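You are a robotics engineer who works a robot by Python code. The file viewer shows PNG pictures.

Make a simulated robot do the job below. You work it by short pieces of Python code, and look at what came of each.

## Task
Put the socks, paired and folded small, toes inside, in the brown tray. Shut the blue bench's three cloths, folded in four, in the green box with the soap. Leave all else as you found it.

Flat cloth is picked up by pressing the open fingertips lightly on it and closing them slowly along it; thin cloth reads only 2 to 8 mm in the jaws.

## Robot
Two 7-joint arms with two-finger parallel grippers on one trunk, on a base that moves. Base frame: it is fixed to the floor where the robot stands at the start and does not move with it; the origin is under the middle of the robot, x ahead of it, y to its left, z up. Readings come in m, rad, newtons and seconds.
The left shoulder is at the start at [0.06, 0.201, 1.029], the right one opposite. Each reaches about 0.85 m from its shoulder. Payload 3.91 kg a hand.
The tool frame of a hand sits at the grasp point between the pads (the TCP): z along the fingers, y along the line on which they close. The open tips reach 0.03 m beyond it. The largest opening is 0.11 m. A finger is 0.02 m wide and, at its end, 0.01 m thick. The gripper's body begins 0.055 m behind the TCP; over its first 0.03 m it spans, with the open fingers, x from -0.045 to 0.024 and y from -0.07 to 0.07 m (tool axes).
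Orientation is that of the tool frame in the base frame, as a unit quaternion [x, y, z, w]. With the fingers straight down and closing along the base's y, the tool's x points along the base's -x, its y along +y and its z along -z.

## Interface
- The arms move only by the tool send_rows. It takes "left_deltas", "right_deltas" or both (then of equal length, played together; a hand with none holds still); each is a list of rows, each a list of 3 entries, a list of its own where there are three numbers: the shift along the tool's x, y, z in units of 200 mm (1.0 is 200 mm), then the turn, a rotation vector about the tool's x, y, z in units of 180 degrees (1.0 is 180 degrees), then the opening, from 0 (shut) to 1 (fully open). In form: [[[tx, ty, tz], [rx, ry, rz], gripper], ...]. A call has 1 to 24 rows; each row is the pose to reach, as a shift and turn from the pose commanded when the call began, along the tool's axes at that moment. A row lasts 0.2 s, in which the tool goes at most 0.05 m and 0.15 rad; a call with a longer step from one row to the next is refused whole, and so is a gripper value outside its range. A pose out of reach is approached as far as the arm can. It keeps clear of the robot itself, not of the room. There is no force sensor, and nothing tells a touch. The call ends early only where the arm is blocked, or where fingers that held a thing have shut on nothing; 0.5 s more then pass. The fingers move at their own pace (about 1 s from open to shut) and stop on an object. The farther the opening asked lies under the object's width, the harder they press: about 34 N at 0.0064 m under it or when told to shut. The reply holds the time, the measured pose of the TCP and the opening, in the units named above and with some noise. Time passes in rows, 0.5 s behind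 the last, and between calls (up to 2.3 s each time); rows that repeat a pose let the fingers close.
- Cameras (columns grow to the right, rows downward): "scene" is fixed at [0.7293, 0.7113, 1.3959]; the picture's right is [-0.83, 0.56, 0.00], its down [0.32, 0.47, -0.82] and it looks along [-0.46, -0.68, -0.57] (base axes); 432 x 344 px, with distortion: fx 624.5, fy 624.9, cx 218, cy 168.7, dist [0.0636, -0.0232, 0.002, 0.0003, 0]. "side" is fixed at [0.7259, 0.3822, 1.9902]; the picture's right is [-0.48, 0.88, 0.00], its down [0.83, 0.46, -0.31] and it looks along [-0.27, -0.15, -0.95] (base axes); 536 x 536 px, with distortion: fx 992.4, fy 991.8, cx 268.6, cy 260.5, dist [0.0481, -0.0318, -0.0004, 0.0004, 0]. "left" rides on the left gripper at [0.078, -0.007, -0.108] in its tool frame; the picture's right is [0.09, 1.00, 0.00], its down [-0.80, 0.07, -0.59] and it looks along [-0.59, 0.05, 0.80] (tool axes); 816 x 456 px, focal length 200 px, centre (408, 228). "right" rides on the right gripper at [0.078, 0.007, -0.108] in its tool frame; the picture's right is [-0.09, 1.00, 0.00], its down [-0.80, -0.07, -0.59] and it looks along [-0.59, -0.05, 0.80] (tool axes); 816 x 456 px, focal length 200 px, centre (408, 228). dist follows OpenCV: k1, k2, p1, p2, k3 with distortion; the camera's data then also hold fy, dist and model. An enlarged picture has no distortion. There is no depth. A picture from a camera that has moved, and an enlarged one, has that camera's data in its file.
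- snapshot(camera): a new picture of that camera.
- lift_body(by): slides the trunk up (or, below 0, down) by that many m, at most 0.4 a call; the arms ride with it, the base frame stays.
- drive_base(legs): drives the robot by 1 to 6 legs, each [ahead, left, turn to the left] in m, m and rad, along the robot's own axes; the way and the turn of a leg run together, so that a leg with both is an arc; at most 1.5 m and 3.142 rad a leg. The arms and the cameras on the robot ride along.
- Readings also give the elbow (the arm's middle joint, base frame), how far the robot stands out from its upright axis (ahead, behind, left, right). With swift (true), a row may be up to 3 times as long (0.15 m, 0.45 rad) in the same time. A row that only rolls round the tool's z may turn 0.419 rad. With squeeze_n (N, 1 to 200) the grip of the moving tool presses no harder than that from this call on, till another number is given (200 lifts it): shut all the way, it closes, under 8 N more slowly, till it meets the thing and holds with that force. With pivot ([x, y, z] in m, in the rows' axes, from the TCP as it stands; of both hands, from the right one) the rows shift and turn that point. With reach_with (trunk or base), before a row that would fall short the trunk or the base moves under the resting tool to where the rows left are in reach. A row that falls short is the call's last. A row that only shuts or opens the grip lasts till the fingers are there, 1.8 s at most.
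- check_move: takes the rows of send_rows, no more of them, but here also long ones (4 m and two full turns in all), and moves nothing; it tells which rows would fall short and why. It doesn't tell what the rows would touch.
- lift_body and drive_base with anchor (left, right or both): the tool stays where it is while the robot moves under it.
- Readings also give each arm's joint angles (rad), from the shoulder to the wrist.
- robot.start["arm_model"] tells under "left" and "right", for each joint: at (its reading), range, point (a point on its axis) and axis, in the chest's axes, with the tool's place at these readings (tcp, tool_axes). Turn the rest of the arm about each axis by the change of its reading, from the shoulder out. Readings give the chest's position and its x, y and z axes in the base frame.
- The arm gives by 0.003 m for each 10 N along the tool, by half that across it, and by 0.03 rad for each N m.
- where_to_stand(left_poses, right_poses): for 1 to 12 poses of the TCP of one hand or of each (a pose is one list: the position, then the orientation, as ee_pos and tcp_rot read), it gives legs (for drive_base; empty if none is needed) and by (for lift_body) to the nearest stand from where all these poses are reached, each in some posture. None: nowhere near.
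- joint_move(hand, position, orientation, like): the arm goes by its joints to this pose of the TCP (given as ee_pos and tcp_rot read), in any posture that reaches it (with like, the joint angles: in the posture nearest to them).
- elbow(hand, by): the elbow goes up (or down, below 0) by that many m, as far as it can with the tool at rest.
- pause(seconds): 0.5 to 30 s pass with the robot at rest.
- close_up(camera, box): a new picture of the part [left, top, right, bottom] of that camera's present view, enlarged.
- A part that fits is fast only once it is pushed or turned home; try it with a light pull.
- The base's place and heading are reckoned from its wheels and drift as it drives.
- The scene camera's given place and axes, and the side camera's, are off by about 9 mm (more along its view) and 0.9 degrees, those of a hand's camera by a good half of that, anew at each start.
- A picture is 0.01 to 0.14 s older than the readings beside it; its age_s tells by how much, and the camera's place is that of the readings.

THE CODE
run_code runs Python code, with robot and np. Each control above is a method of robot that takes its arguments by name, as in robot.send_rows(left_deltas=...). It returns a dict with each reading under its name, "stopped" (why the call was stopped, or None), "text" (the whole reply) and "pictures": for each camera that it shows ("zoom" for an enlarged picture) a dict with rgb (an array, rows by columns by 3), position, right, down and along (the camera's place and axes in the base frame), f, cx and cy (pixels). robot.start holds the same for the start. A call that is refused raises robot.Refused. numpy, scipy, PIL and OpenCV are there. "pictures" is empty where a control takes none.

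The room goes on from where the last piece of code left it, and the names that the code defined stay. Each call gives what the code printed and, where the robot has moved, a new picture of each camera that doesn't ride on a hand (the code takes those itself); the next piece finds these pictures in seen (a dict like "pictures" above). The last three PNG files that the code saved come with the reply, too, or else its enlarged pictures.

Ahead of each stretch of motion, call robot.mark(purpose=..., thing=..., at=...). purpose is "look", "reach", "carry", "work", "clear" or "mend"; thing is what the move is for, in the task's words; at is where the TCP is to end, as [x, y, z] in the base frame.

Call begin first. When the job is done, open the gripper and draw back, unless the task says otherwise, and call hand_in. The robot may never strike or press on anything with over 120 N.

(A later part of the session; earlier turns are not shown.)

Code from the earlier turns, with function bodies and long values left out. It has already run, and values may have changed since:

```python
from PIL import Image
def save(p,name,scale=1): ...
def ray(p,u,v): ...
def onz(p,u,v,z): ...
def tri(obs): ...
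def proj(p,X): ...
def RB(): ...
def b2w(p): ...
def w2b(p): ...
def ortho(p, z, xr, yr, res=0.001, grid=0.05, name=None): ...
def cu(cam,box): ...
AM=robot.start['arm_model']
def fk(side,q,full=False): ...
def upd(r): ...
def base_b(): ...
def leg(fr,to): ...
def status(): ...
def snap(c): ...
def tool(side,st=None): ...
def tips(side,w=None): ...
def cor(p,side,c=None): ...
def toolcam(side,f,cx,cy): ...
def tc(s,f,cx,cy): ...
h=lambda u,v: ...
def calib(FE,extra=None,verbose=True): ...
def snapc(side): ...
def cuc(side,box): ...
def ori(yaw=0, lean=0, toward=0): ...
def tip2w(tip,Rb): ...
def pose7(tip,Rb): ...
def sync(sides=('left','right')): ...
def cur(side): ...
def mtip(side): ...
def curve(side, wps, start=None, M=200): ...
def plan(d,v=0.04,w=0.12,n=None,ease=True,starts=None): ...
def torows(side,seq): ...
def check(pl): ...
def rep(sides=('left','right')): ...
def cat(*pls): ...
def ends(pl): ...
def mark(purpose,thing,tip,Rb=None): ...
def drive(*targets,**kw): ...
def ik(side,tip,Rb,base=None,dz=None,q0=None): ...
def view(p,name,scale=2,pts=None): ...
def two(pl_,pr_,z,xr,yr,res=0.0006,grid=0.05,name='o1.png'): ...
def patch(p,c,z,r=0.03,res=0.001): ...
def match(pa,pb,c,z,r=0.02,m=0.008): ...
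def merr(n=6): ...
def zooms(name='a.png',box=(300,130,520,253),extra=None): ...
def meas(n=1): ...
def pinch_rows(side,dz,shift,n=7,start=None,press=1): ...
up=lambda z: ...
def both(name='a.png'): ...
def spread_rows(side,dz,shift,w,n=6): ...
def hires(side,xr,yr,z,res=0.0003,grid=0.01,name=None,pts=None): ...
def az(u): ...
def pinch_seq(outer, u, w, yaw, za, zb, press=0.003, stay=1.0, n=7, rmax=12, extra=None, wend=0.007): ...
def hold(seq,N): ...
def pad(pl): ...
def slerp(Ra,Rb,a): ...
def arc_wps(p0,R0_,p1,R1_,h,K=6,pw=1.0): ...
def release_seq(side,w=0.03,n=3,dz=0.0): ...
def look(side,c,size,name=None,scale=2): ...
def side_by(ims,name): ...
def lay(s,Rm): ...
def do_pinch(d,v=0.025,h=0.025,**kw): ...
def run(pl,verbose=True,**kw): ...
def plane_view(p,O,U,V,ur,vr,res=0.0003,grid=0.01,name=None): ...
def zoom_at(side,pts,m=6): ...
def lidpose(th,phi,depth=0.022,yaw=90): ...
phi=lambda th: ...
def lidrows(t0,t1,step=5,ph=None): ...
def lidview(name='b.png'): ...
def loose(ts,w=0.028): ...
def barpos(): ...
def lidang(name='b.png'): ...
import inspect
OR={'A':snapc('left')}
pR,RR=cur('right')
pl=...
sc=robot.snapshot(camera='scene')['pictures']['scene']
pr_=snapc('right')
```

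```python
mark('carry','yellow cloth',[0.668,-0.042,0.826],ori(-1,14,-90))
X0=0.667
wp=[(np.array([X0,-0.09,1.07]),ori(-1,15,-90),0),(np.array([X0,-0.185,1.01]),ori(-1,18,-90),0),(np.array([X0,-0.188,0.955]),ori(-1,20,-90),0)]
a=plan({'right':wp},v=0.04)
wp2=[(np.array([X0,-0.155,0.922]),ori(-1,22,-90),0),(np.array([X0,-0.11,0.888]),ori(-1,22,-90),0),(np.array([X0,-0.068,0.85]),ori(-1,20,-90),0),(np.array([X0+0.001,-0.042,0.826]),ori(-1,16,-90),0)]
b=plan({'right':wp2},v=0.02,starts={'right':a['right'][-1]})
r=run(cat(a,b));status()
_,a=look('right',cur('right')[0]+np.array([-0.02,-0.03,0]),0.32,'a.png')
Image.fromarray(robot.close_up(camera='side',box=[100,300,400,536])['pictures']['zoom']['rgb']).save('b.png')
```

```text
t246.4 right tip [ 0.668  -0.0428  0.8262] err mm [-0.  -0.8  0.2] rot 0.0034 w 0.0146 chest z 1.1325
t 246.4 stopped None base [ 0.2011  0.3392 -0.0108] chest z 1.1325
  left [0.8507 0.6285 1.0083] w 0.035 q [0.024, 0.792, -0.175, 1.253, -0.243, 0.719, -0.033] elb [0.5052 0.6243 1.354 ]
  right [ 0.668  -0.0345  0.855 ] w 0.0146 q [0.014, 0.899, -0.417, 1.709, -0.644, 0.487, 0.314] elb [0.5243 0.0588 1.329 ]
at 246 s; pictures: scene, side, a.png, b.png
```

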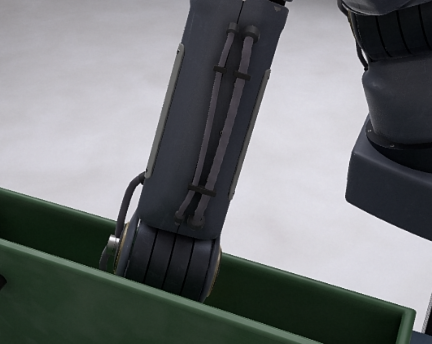

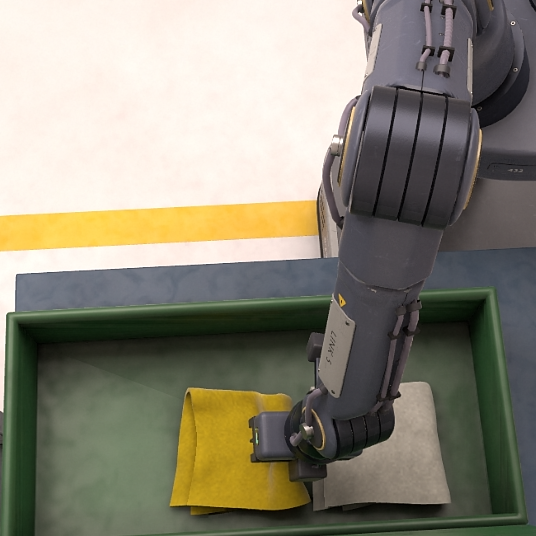

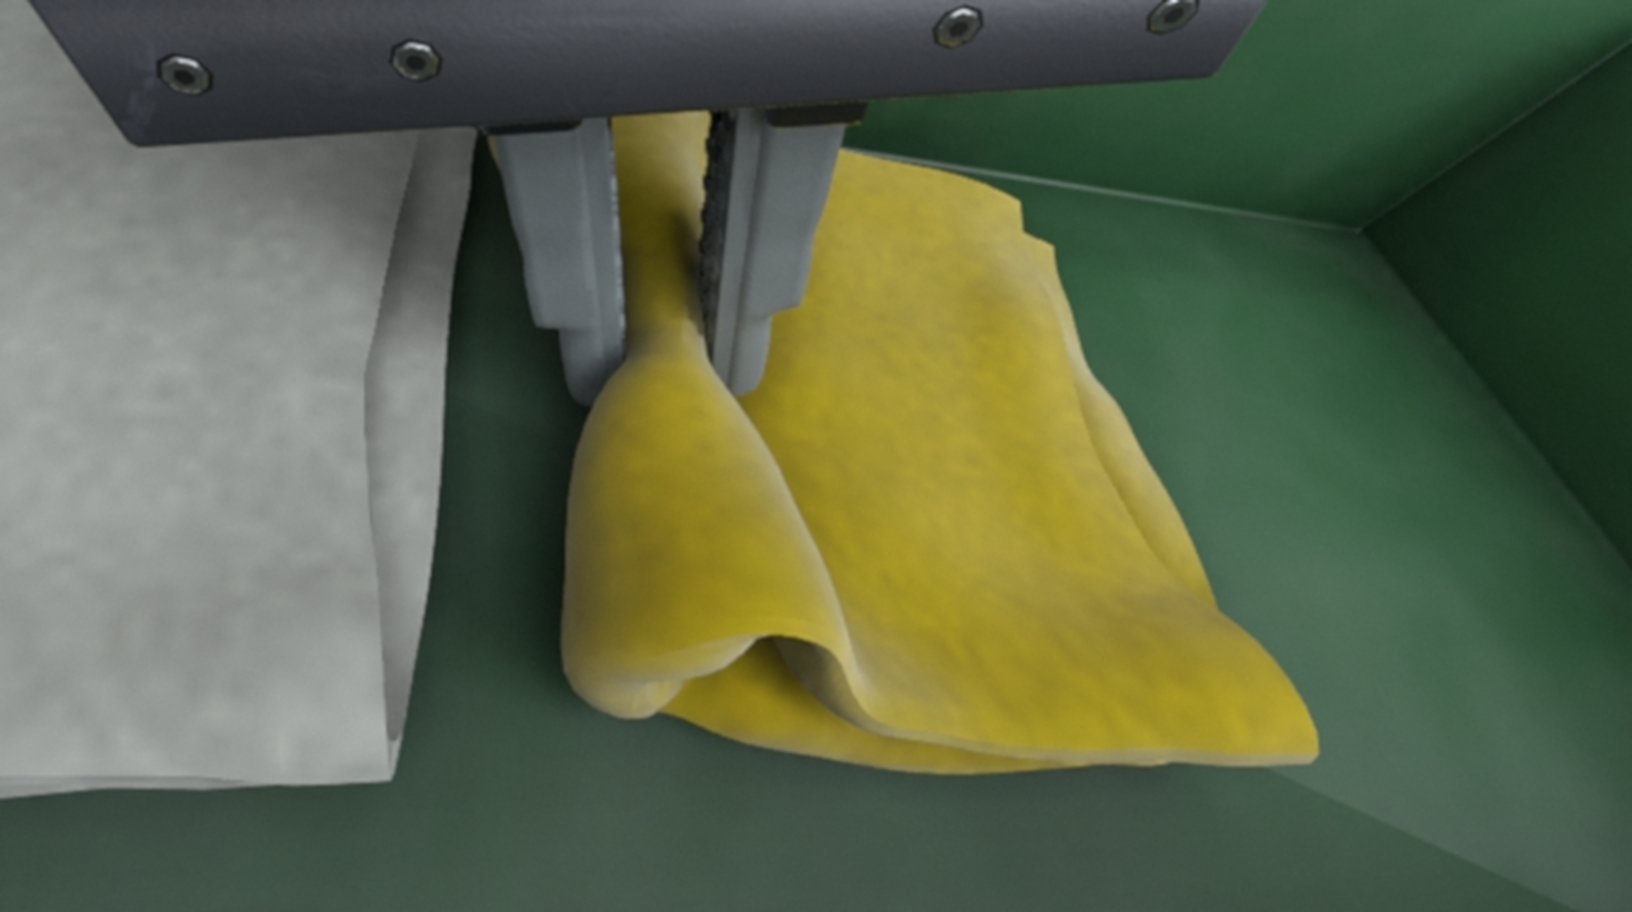

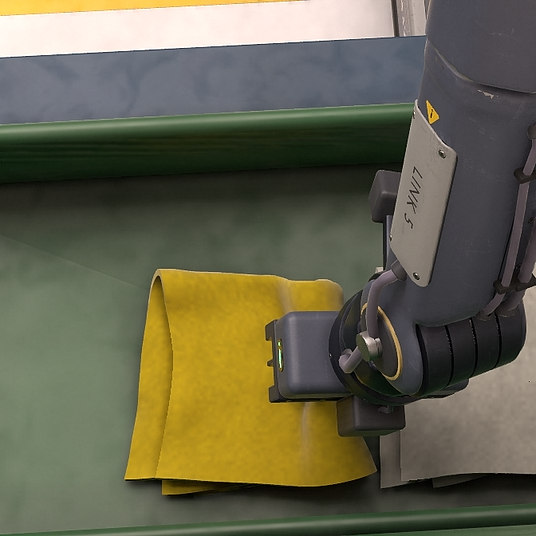

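```python
p,Rb=cur('right')
mark('clear','yellow cloth',[0.66,0.05,1.03])
rel=[(p+np.array([0,0.002,0.001]),Rb,0.024),(p+np.array([0,0.004,0.003]),Rb,0.034),(p+np.array([0,0.005,0.004]),Rb,0.038),(p+np.array([0,0.005,0.005]),Rb,0.038)]
b=plan({'right':[(p+np.array([0,0.012,0.04]),Rb,0.038),(np.array([0.665,-0.01,0.95]),ori(10,6,-90),0.036),(np.array([0.655,0.07,1.03]),ori(25,0,0),0.036)]},v=0.038,starts={'right':rel[-1]})
r=run(cat({'right':rel},b),squeeze_n=200)
status()
pr_=snapc('right');view(pr_,'a.png')
Image.fromarray(robot.close_up(camera='side',box=[0,270,536,536])['pictures']['zoom']['rgb']).save('b.png')
```

```text
t249.8 right tip [0.6553 0.0686 1.0292] err mm [ 0.3 -1.4 -0.8] rot 0.0042 w 0.0376 chest z 1.1325
t 249.8 stopped None base [ 0.2011  0.3392 -0.0108] chest z 1.1325
  left [0.8508 0.6285 1.0082] w 0.035 q [0.024, 0.792, -0.175, 1.251, -0.243, 0.719, -0.033] elb [0.5052 0.6243 1.3529]
  right [0.6554 0.0686 1.0592] w 0.0376 q [0.009, 0.391, -0.038, 1.738, -0.393, 1.033, -0.284] elb [0.3893 0.0274 1.426 ]
at 250 s; pictures: scene, side, a.png, b.png
```

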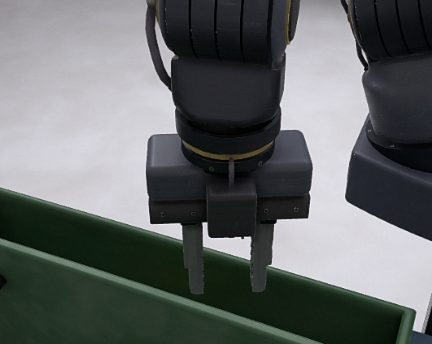

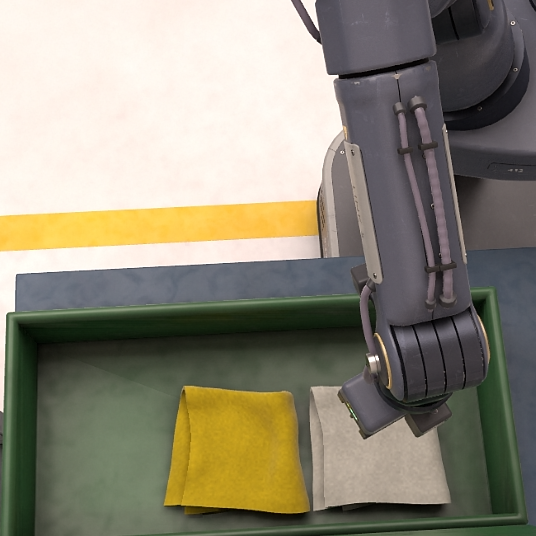

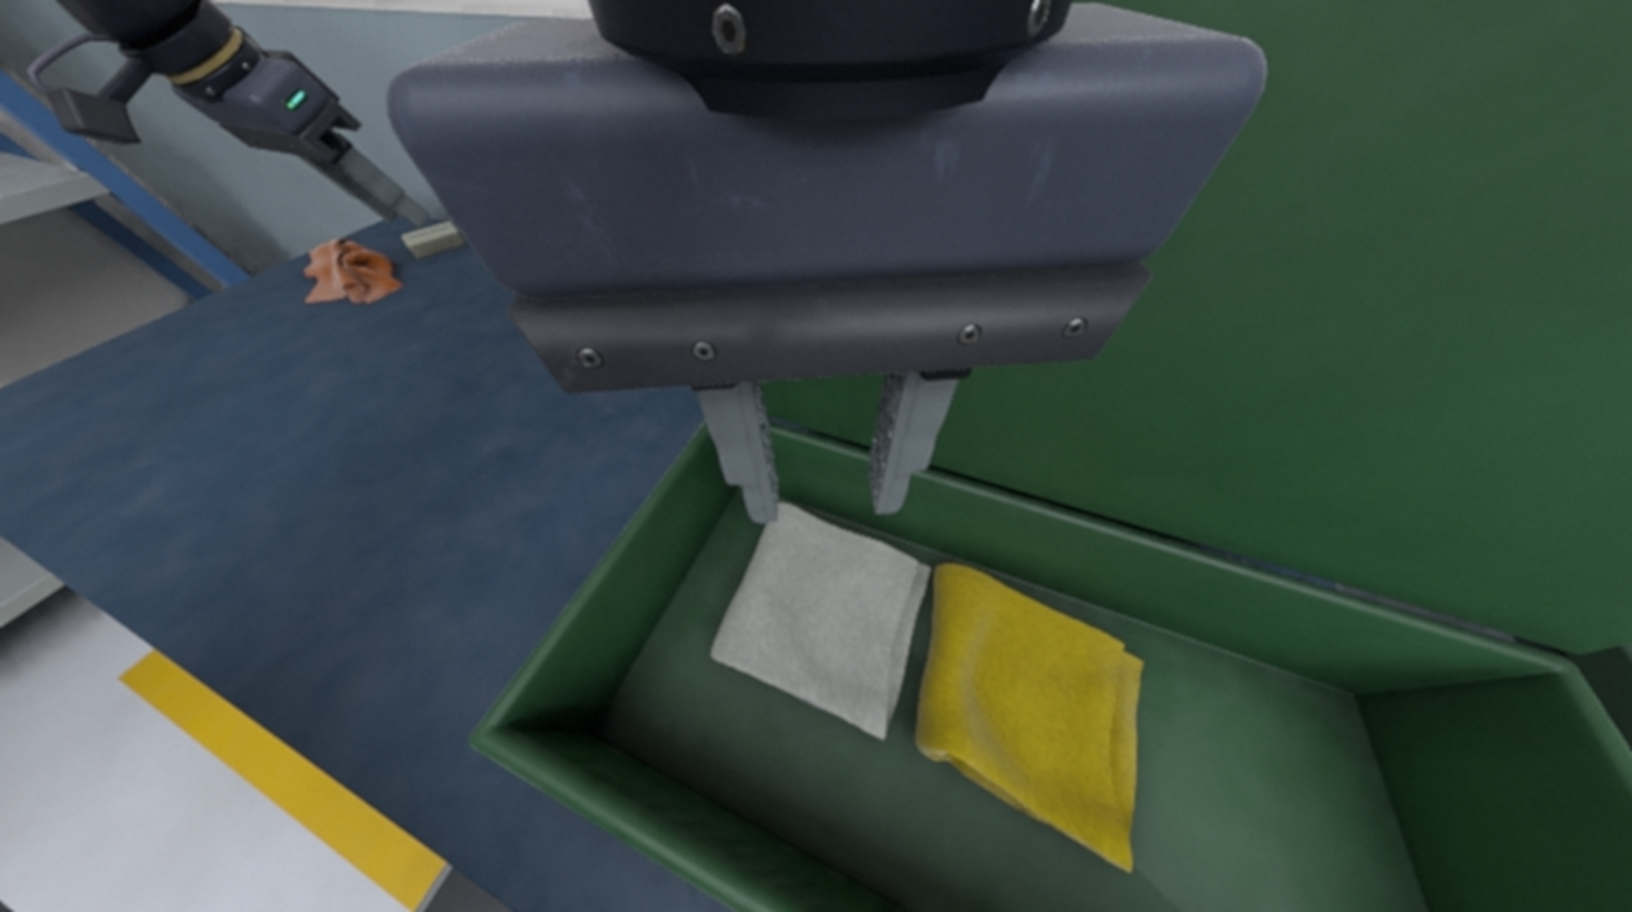

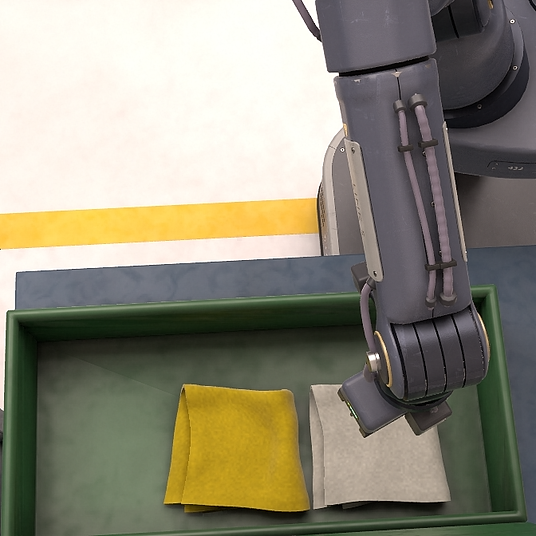

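```python
print([l for l in r['text'].split('\n') if 'stands' in l or 'trunk' in l])
print([ (j['range']) for j in robot.start['arm_model']['right']['joints']] if 'joints' in robot.start['arm_model']['right'] else robot.start['arm_model']['right'].keys())
pl_=snapc('left');view(pl_,'a.png')
OR['E']=pl_
OR['Ez'],im=look('left',(0.92,1.03,0.81),0.36,'b.png')
```

```text
['trunk travel left (down, up): [-0.577, 0.013]', 'stands out: [0.67, 0.29, 0.35, 0.37]']
dict_keys(['at', 'range', 'point', 'axis', 'slides', 'tcp', 'tool_axes'])
at 250 s; pictures: a.png, b.png
```

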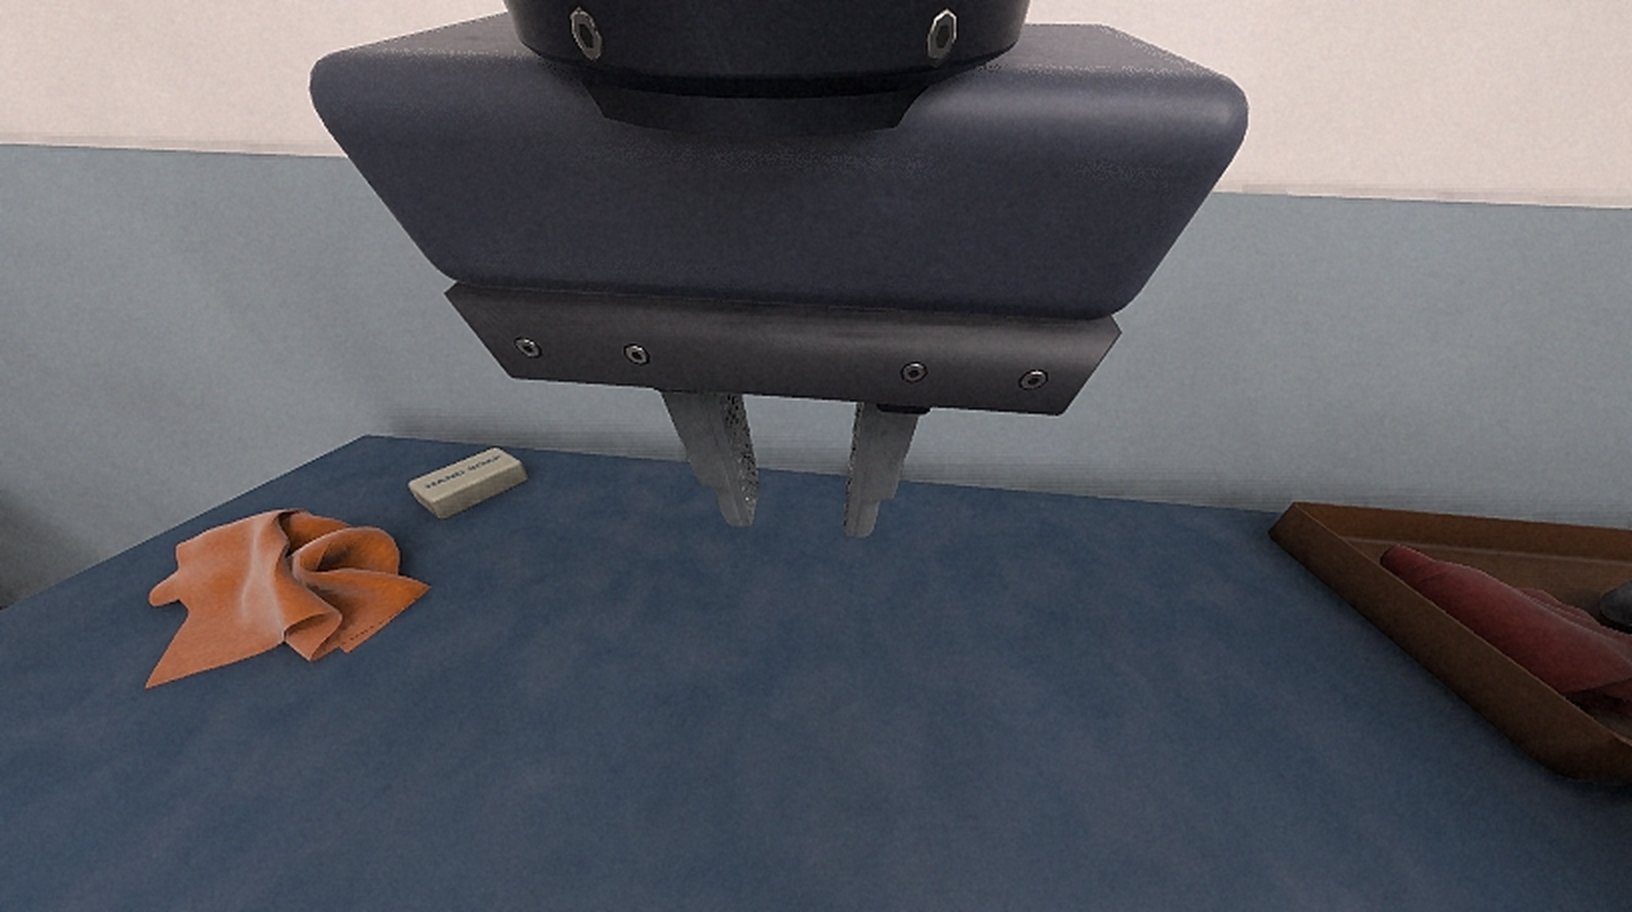

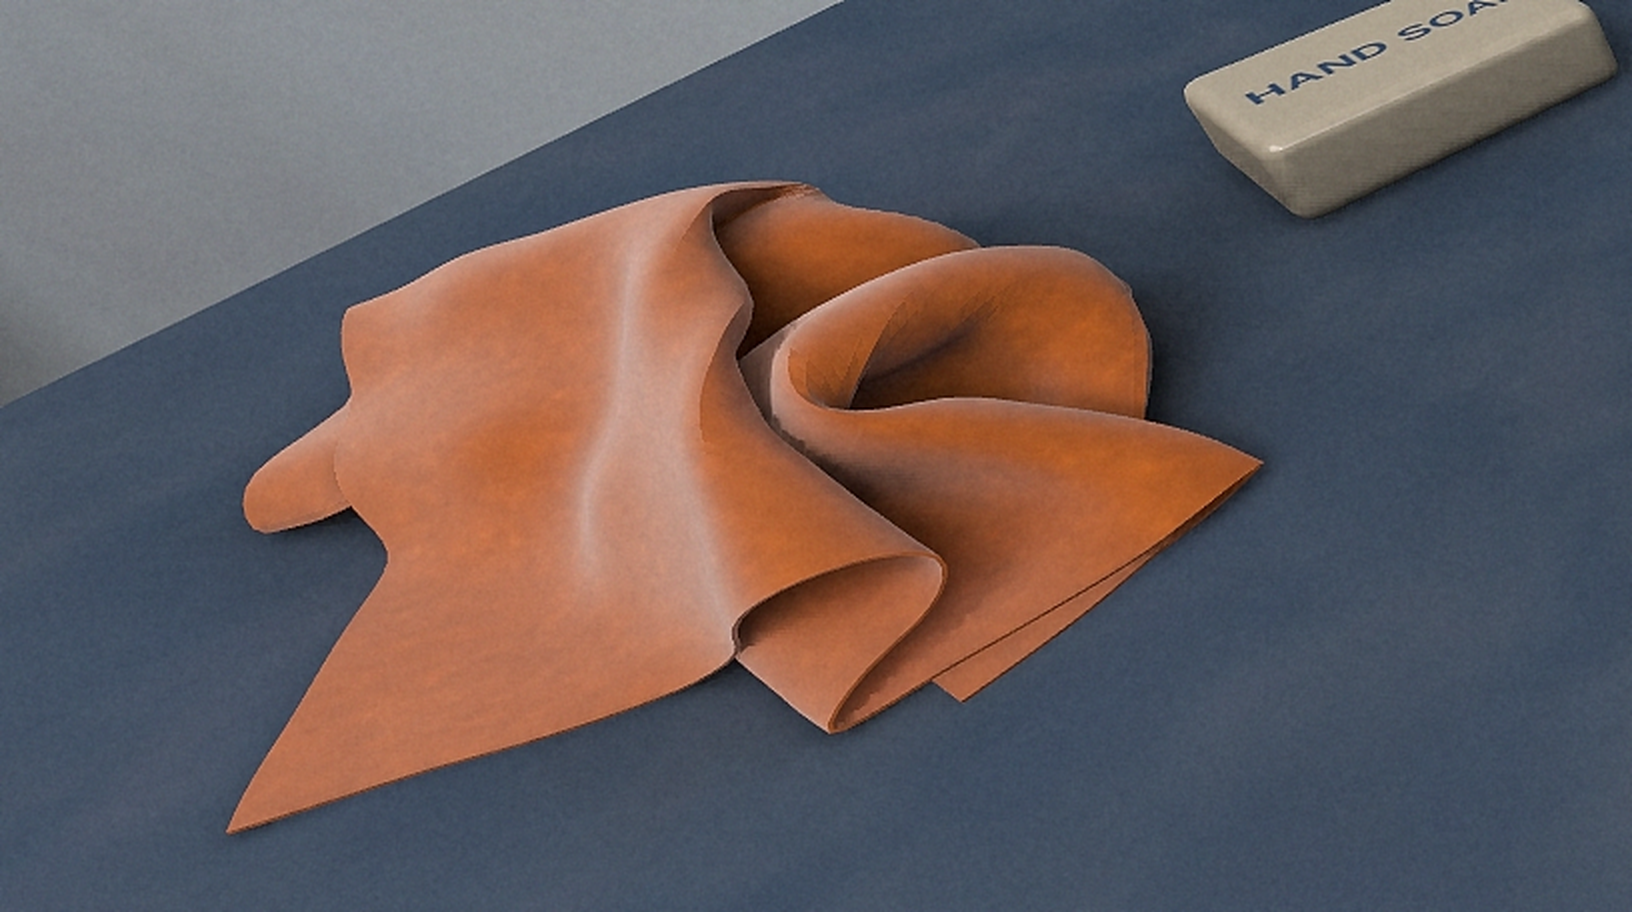

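```python
print(AM['right']['range'])
mark('reach','orange cloth',[0.86,1.06,0.86])
drive([0.27,0.86,0.0])
OR['F']=snapc('left')
hires('left',(0.80,1.12),(0.92,1.26),0.802,0.0003,0.02,name='o0.png')
view(OR['F'],'a.png')
```

```text
[[-2.25147, 2.25147], [-1.46608, 2.05949], [-2.56563, 2.56563], [0.03491, 2.6529], [-2.86234, 2.86234], [-2.00713, 2.00713], [-3.00197, 3.00197]]
t 253.2 stopped None base [ 0.2716  0.859  -0.0098] chest z 1.1325
  left [0.9191 1.1513 1.0081] w 0.035 q [0.024, 0.792, -0.175, 1.251, -0.243, 0.721, -0.033] elb [0.5738 1.147  1.353 ]
  right [0.7246 0.5909 1.0592] w 0.0376 q [0.009, 0.391, -0.038, 1.738, -0.393, 1.033, -0.284] elb [0.4582 0.5488 1.426 ]
at 253 s; pictures: scene, side, o0.png, a.png
```

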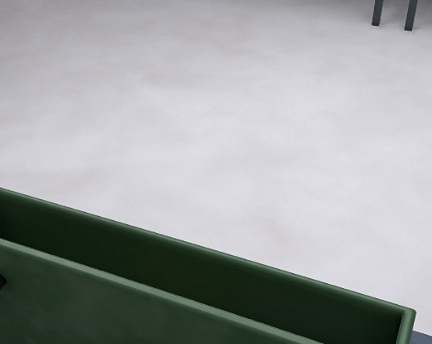

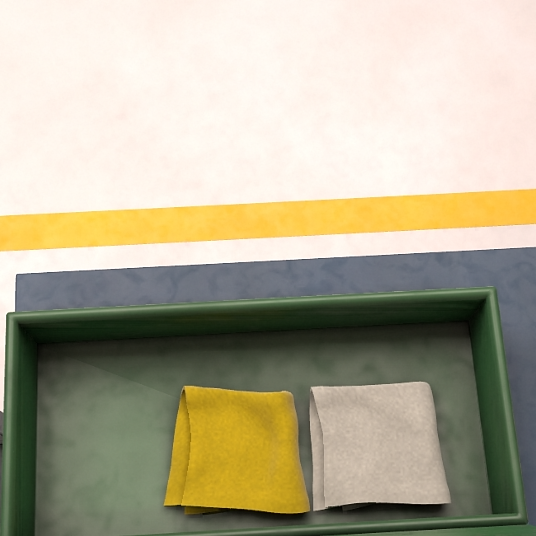

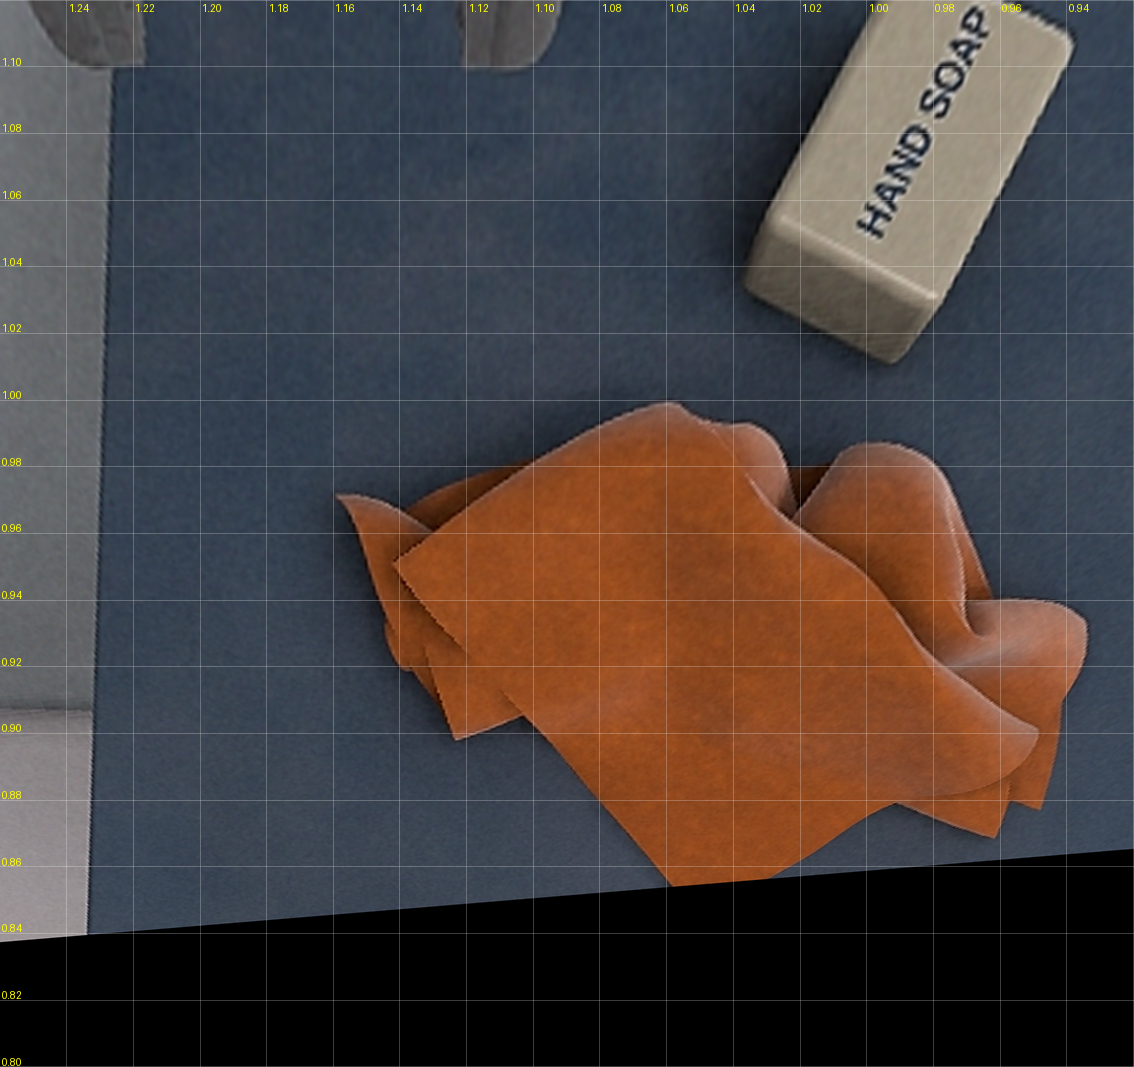

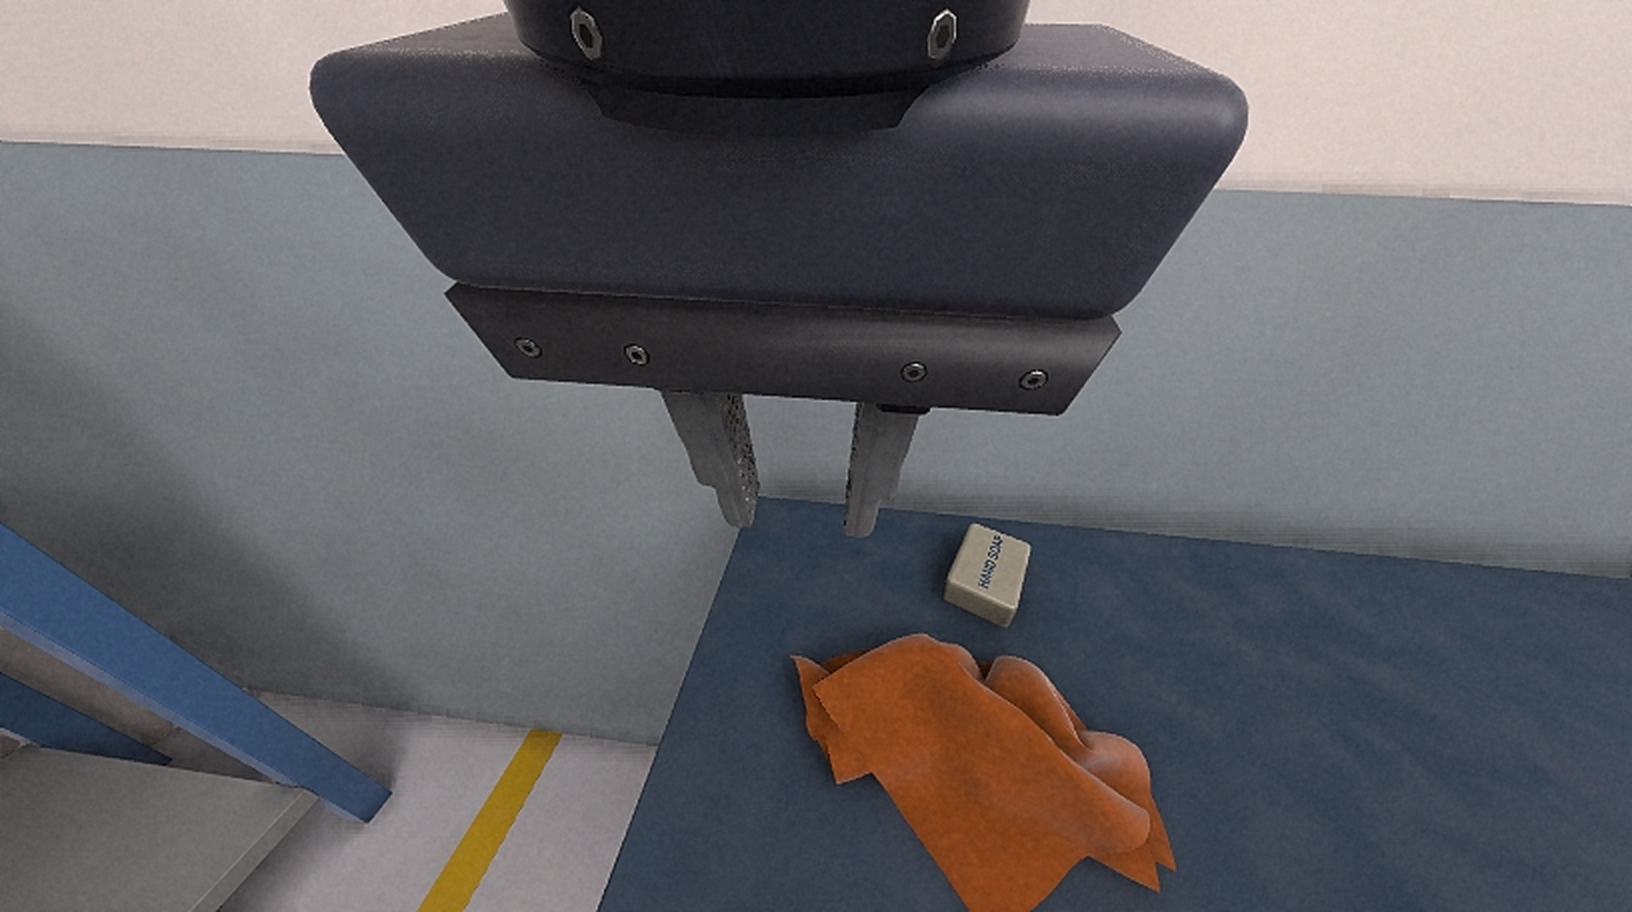

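```python
C1=np.array([0.843,1.046]);u=np.array([np.cos(np.radians(39)),np.sin(np.radians(39))]);e=np.array([u[1],-u[0]])
fl,ql=pinch_seq(C1+0.014*e+0.006*u,u,0.032,-90+39,0.802,0.802,wend=0.004)
mark('reach','orange cloth',ql[-1][0])
pl=plan({'left':[(np.array([0.885,1.085,0.93]),ori(-32,6,0),0.032),(fl[0]+up(0.055),fl[1],0.032)],
         'right':[(np.array([0.75,0.69,0.99]),ori(45),0.034),(np.array([0.77,0.77,0.95]),ori(65),0.032)]},v=0.04)
r=run(pl);status()
c=fl[0][:2]
hires('left',(0.81,0.93),(0.98,1.11),0.802,0.00015,0.01,name='o1.png',pts=[c-0.016*u,c+0.016*u])
_,im=look('right',(0.9,1.02,0.81),0.4,'b.png')
```

```text
t256.2 left tip [0.8702 1.0495 0.8543] err mm [1.3 0.5 0.3] rot 0.004 w 0.032 chest z 1.1325
 t256.2 right tip [0.7705 0.7696 0.95  ] err mm [ 0.5 -0.4  0. ] rot 0.0031 w 0.0316 chest z 1.1325
t 256.2 stopped None base [ 0.2716  0.859  -0.0098] chest z 1.1325
  left [0.8701 1.0494 0.8843] w 0.032 q [0.0, 1.073, -0.021, 1.206, -0.431, 0.901, -0.618] elb [0.63   1.1144 1.284 ]
  right [0.7705 0.7697 0.98  ] w 0.0316 q [-0.197, 0.794, 0.124, 1.593, -0.538, 0.935, -0.492] elb [0.5659 0.6196 1.371 ]
at 256 s; pictures: scene, side, o1.png, b.png
```

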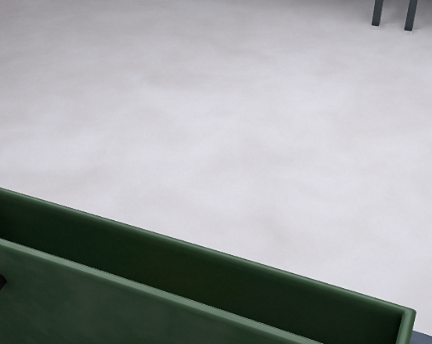

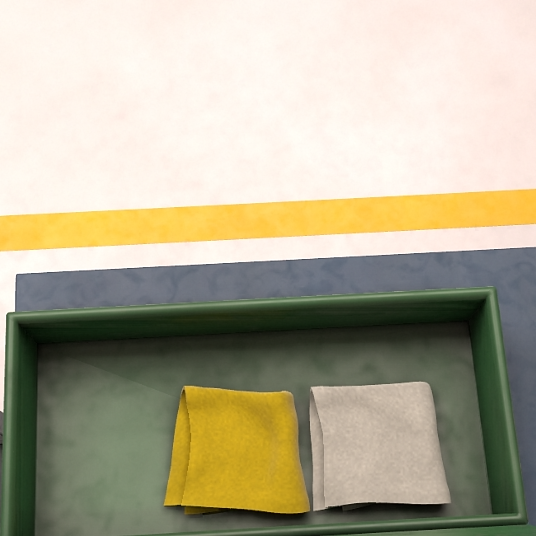

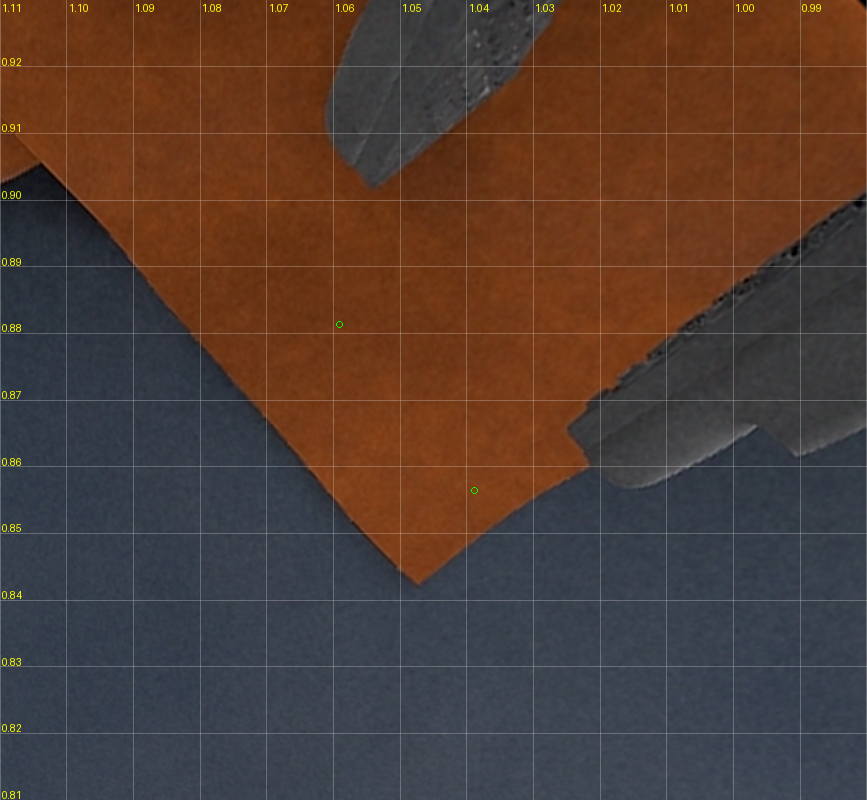

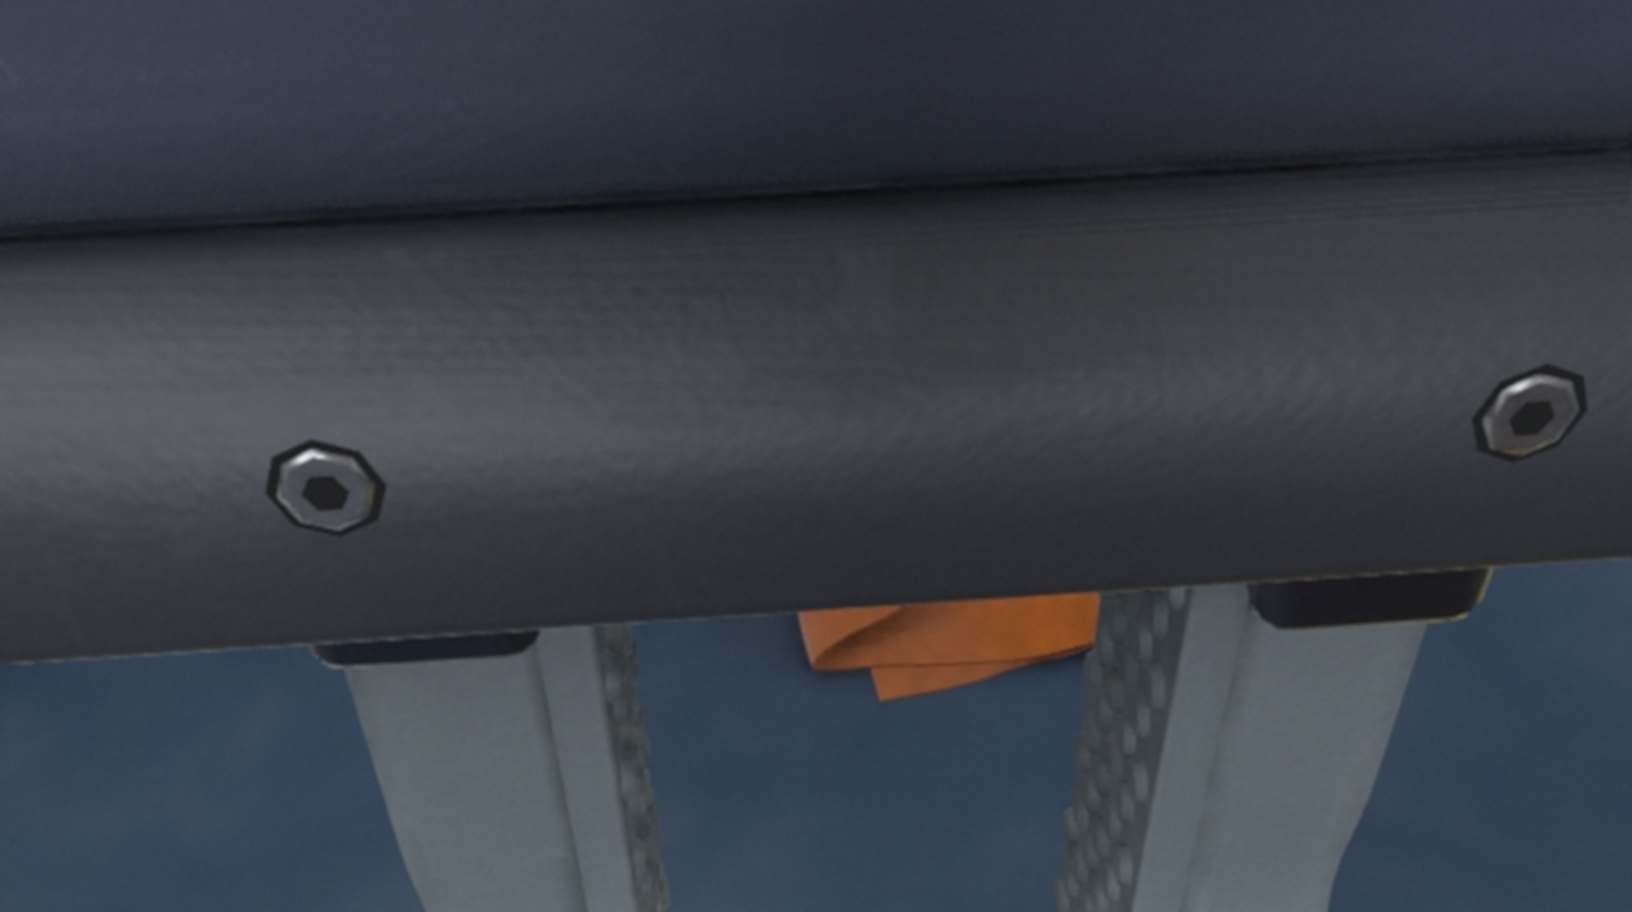

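```python
fl,ql=pinch_seq(C1+np.array([-0.0005,0.001])+0.0135*e+0.006*u,u,0.032,-90+39,0.8015,0.8015,wend=0.004,n=6)
r=do_pinch({'left':(fl,ql)})
_,a=look('left',cur('left')[0],0.14,'a.png')
```

```text
t259.2 left tip [0.8802 1.0591 0.8011] err mm [ 1.2 -0.1  2.6] rot 0.006 w 0.002 chest z 1.1325
at 259 s; pictures: scene, side, a.png
```

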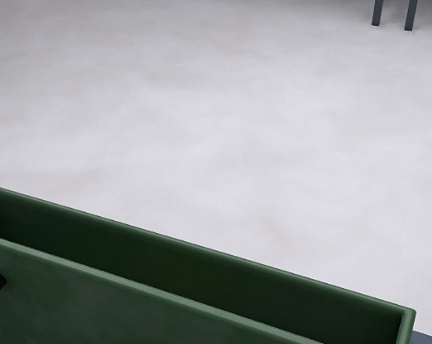

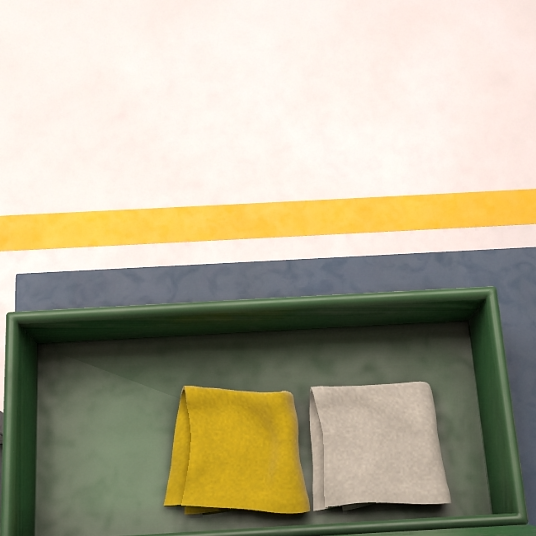

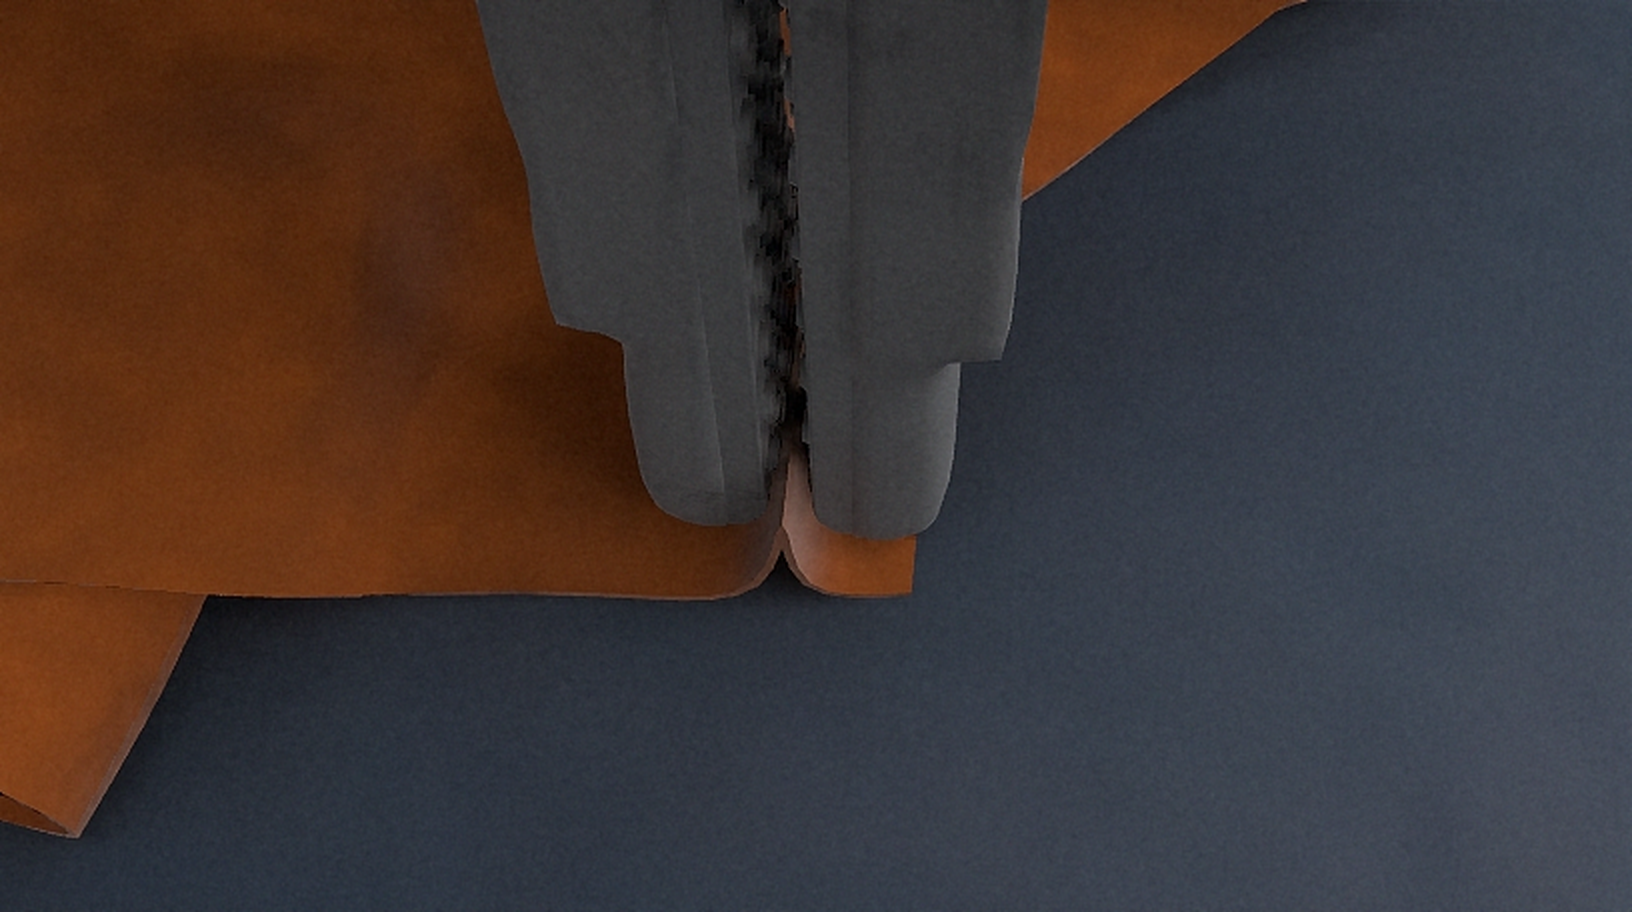

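```python
pL,RL=cur('left')
E=np.array([0.675,1.085,0.925])
mark('work','orange cloth',E)
pl=plan({'left':[(pL+np.array([-0.008,0,0.025]),RL,0),(np.array([0.82,1.07,0.89]),ori(-55),0),(np.array([0.745,1.08,0.925]),ori(-60),0),(E,ori(-65),0)]},v=0.025)
r=run(pl);status()
pl_=snapc('left');pr_=snapc('right')
view(pl_,'a.png');view(pr_,'b.png')
two(pl_,pr_,0.802,(0.62,1.06),(0.85,1.26),0.0005,0.02,'o2.png')
```

```text
t262.3 left tip [0.6753 1.0852 0.9245] err mm [ 0.3  0.2 -0.5] rot 0.002 w 0.002 chest z 1.1325
t 262.3 stopped None base [ 0.2716  0.859  -0.0098] chest z 1.1325
  left [0.6752 1.0852 0.9545] w 0.002 q [0.01, 0.515, -0.04, 2.037, -0.569, 0.649, -0.707] elb [0.4998 1.1625 1.409 ]
  right [0.7699 0.7703 0.98  ] w 0.0316 q [-0.197, 0.796, 0.124, 1.593, -0.538, 0.935, -0.492] elb [0.5659 0.6196 1.371 ]
at 262 s; pictures: scene, side, a.png, b.png, o2.png
```

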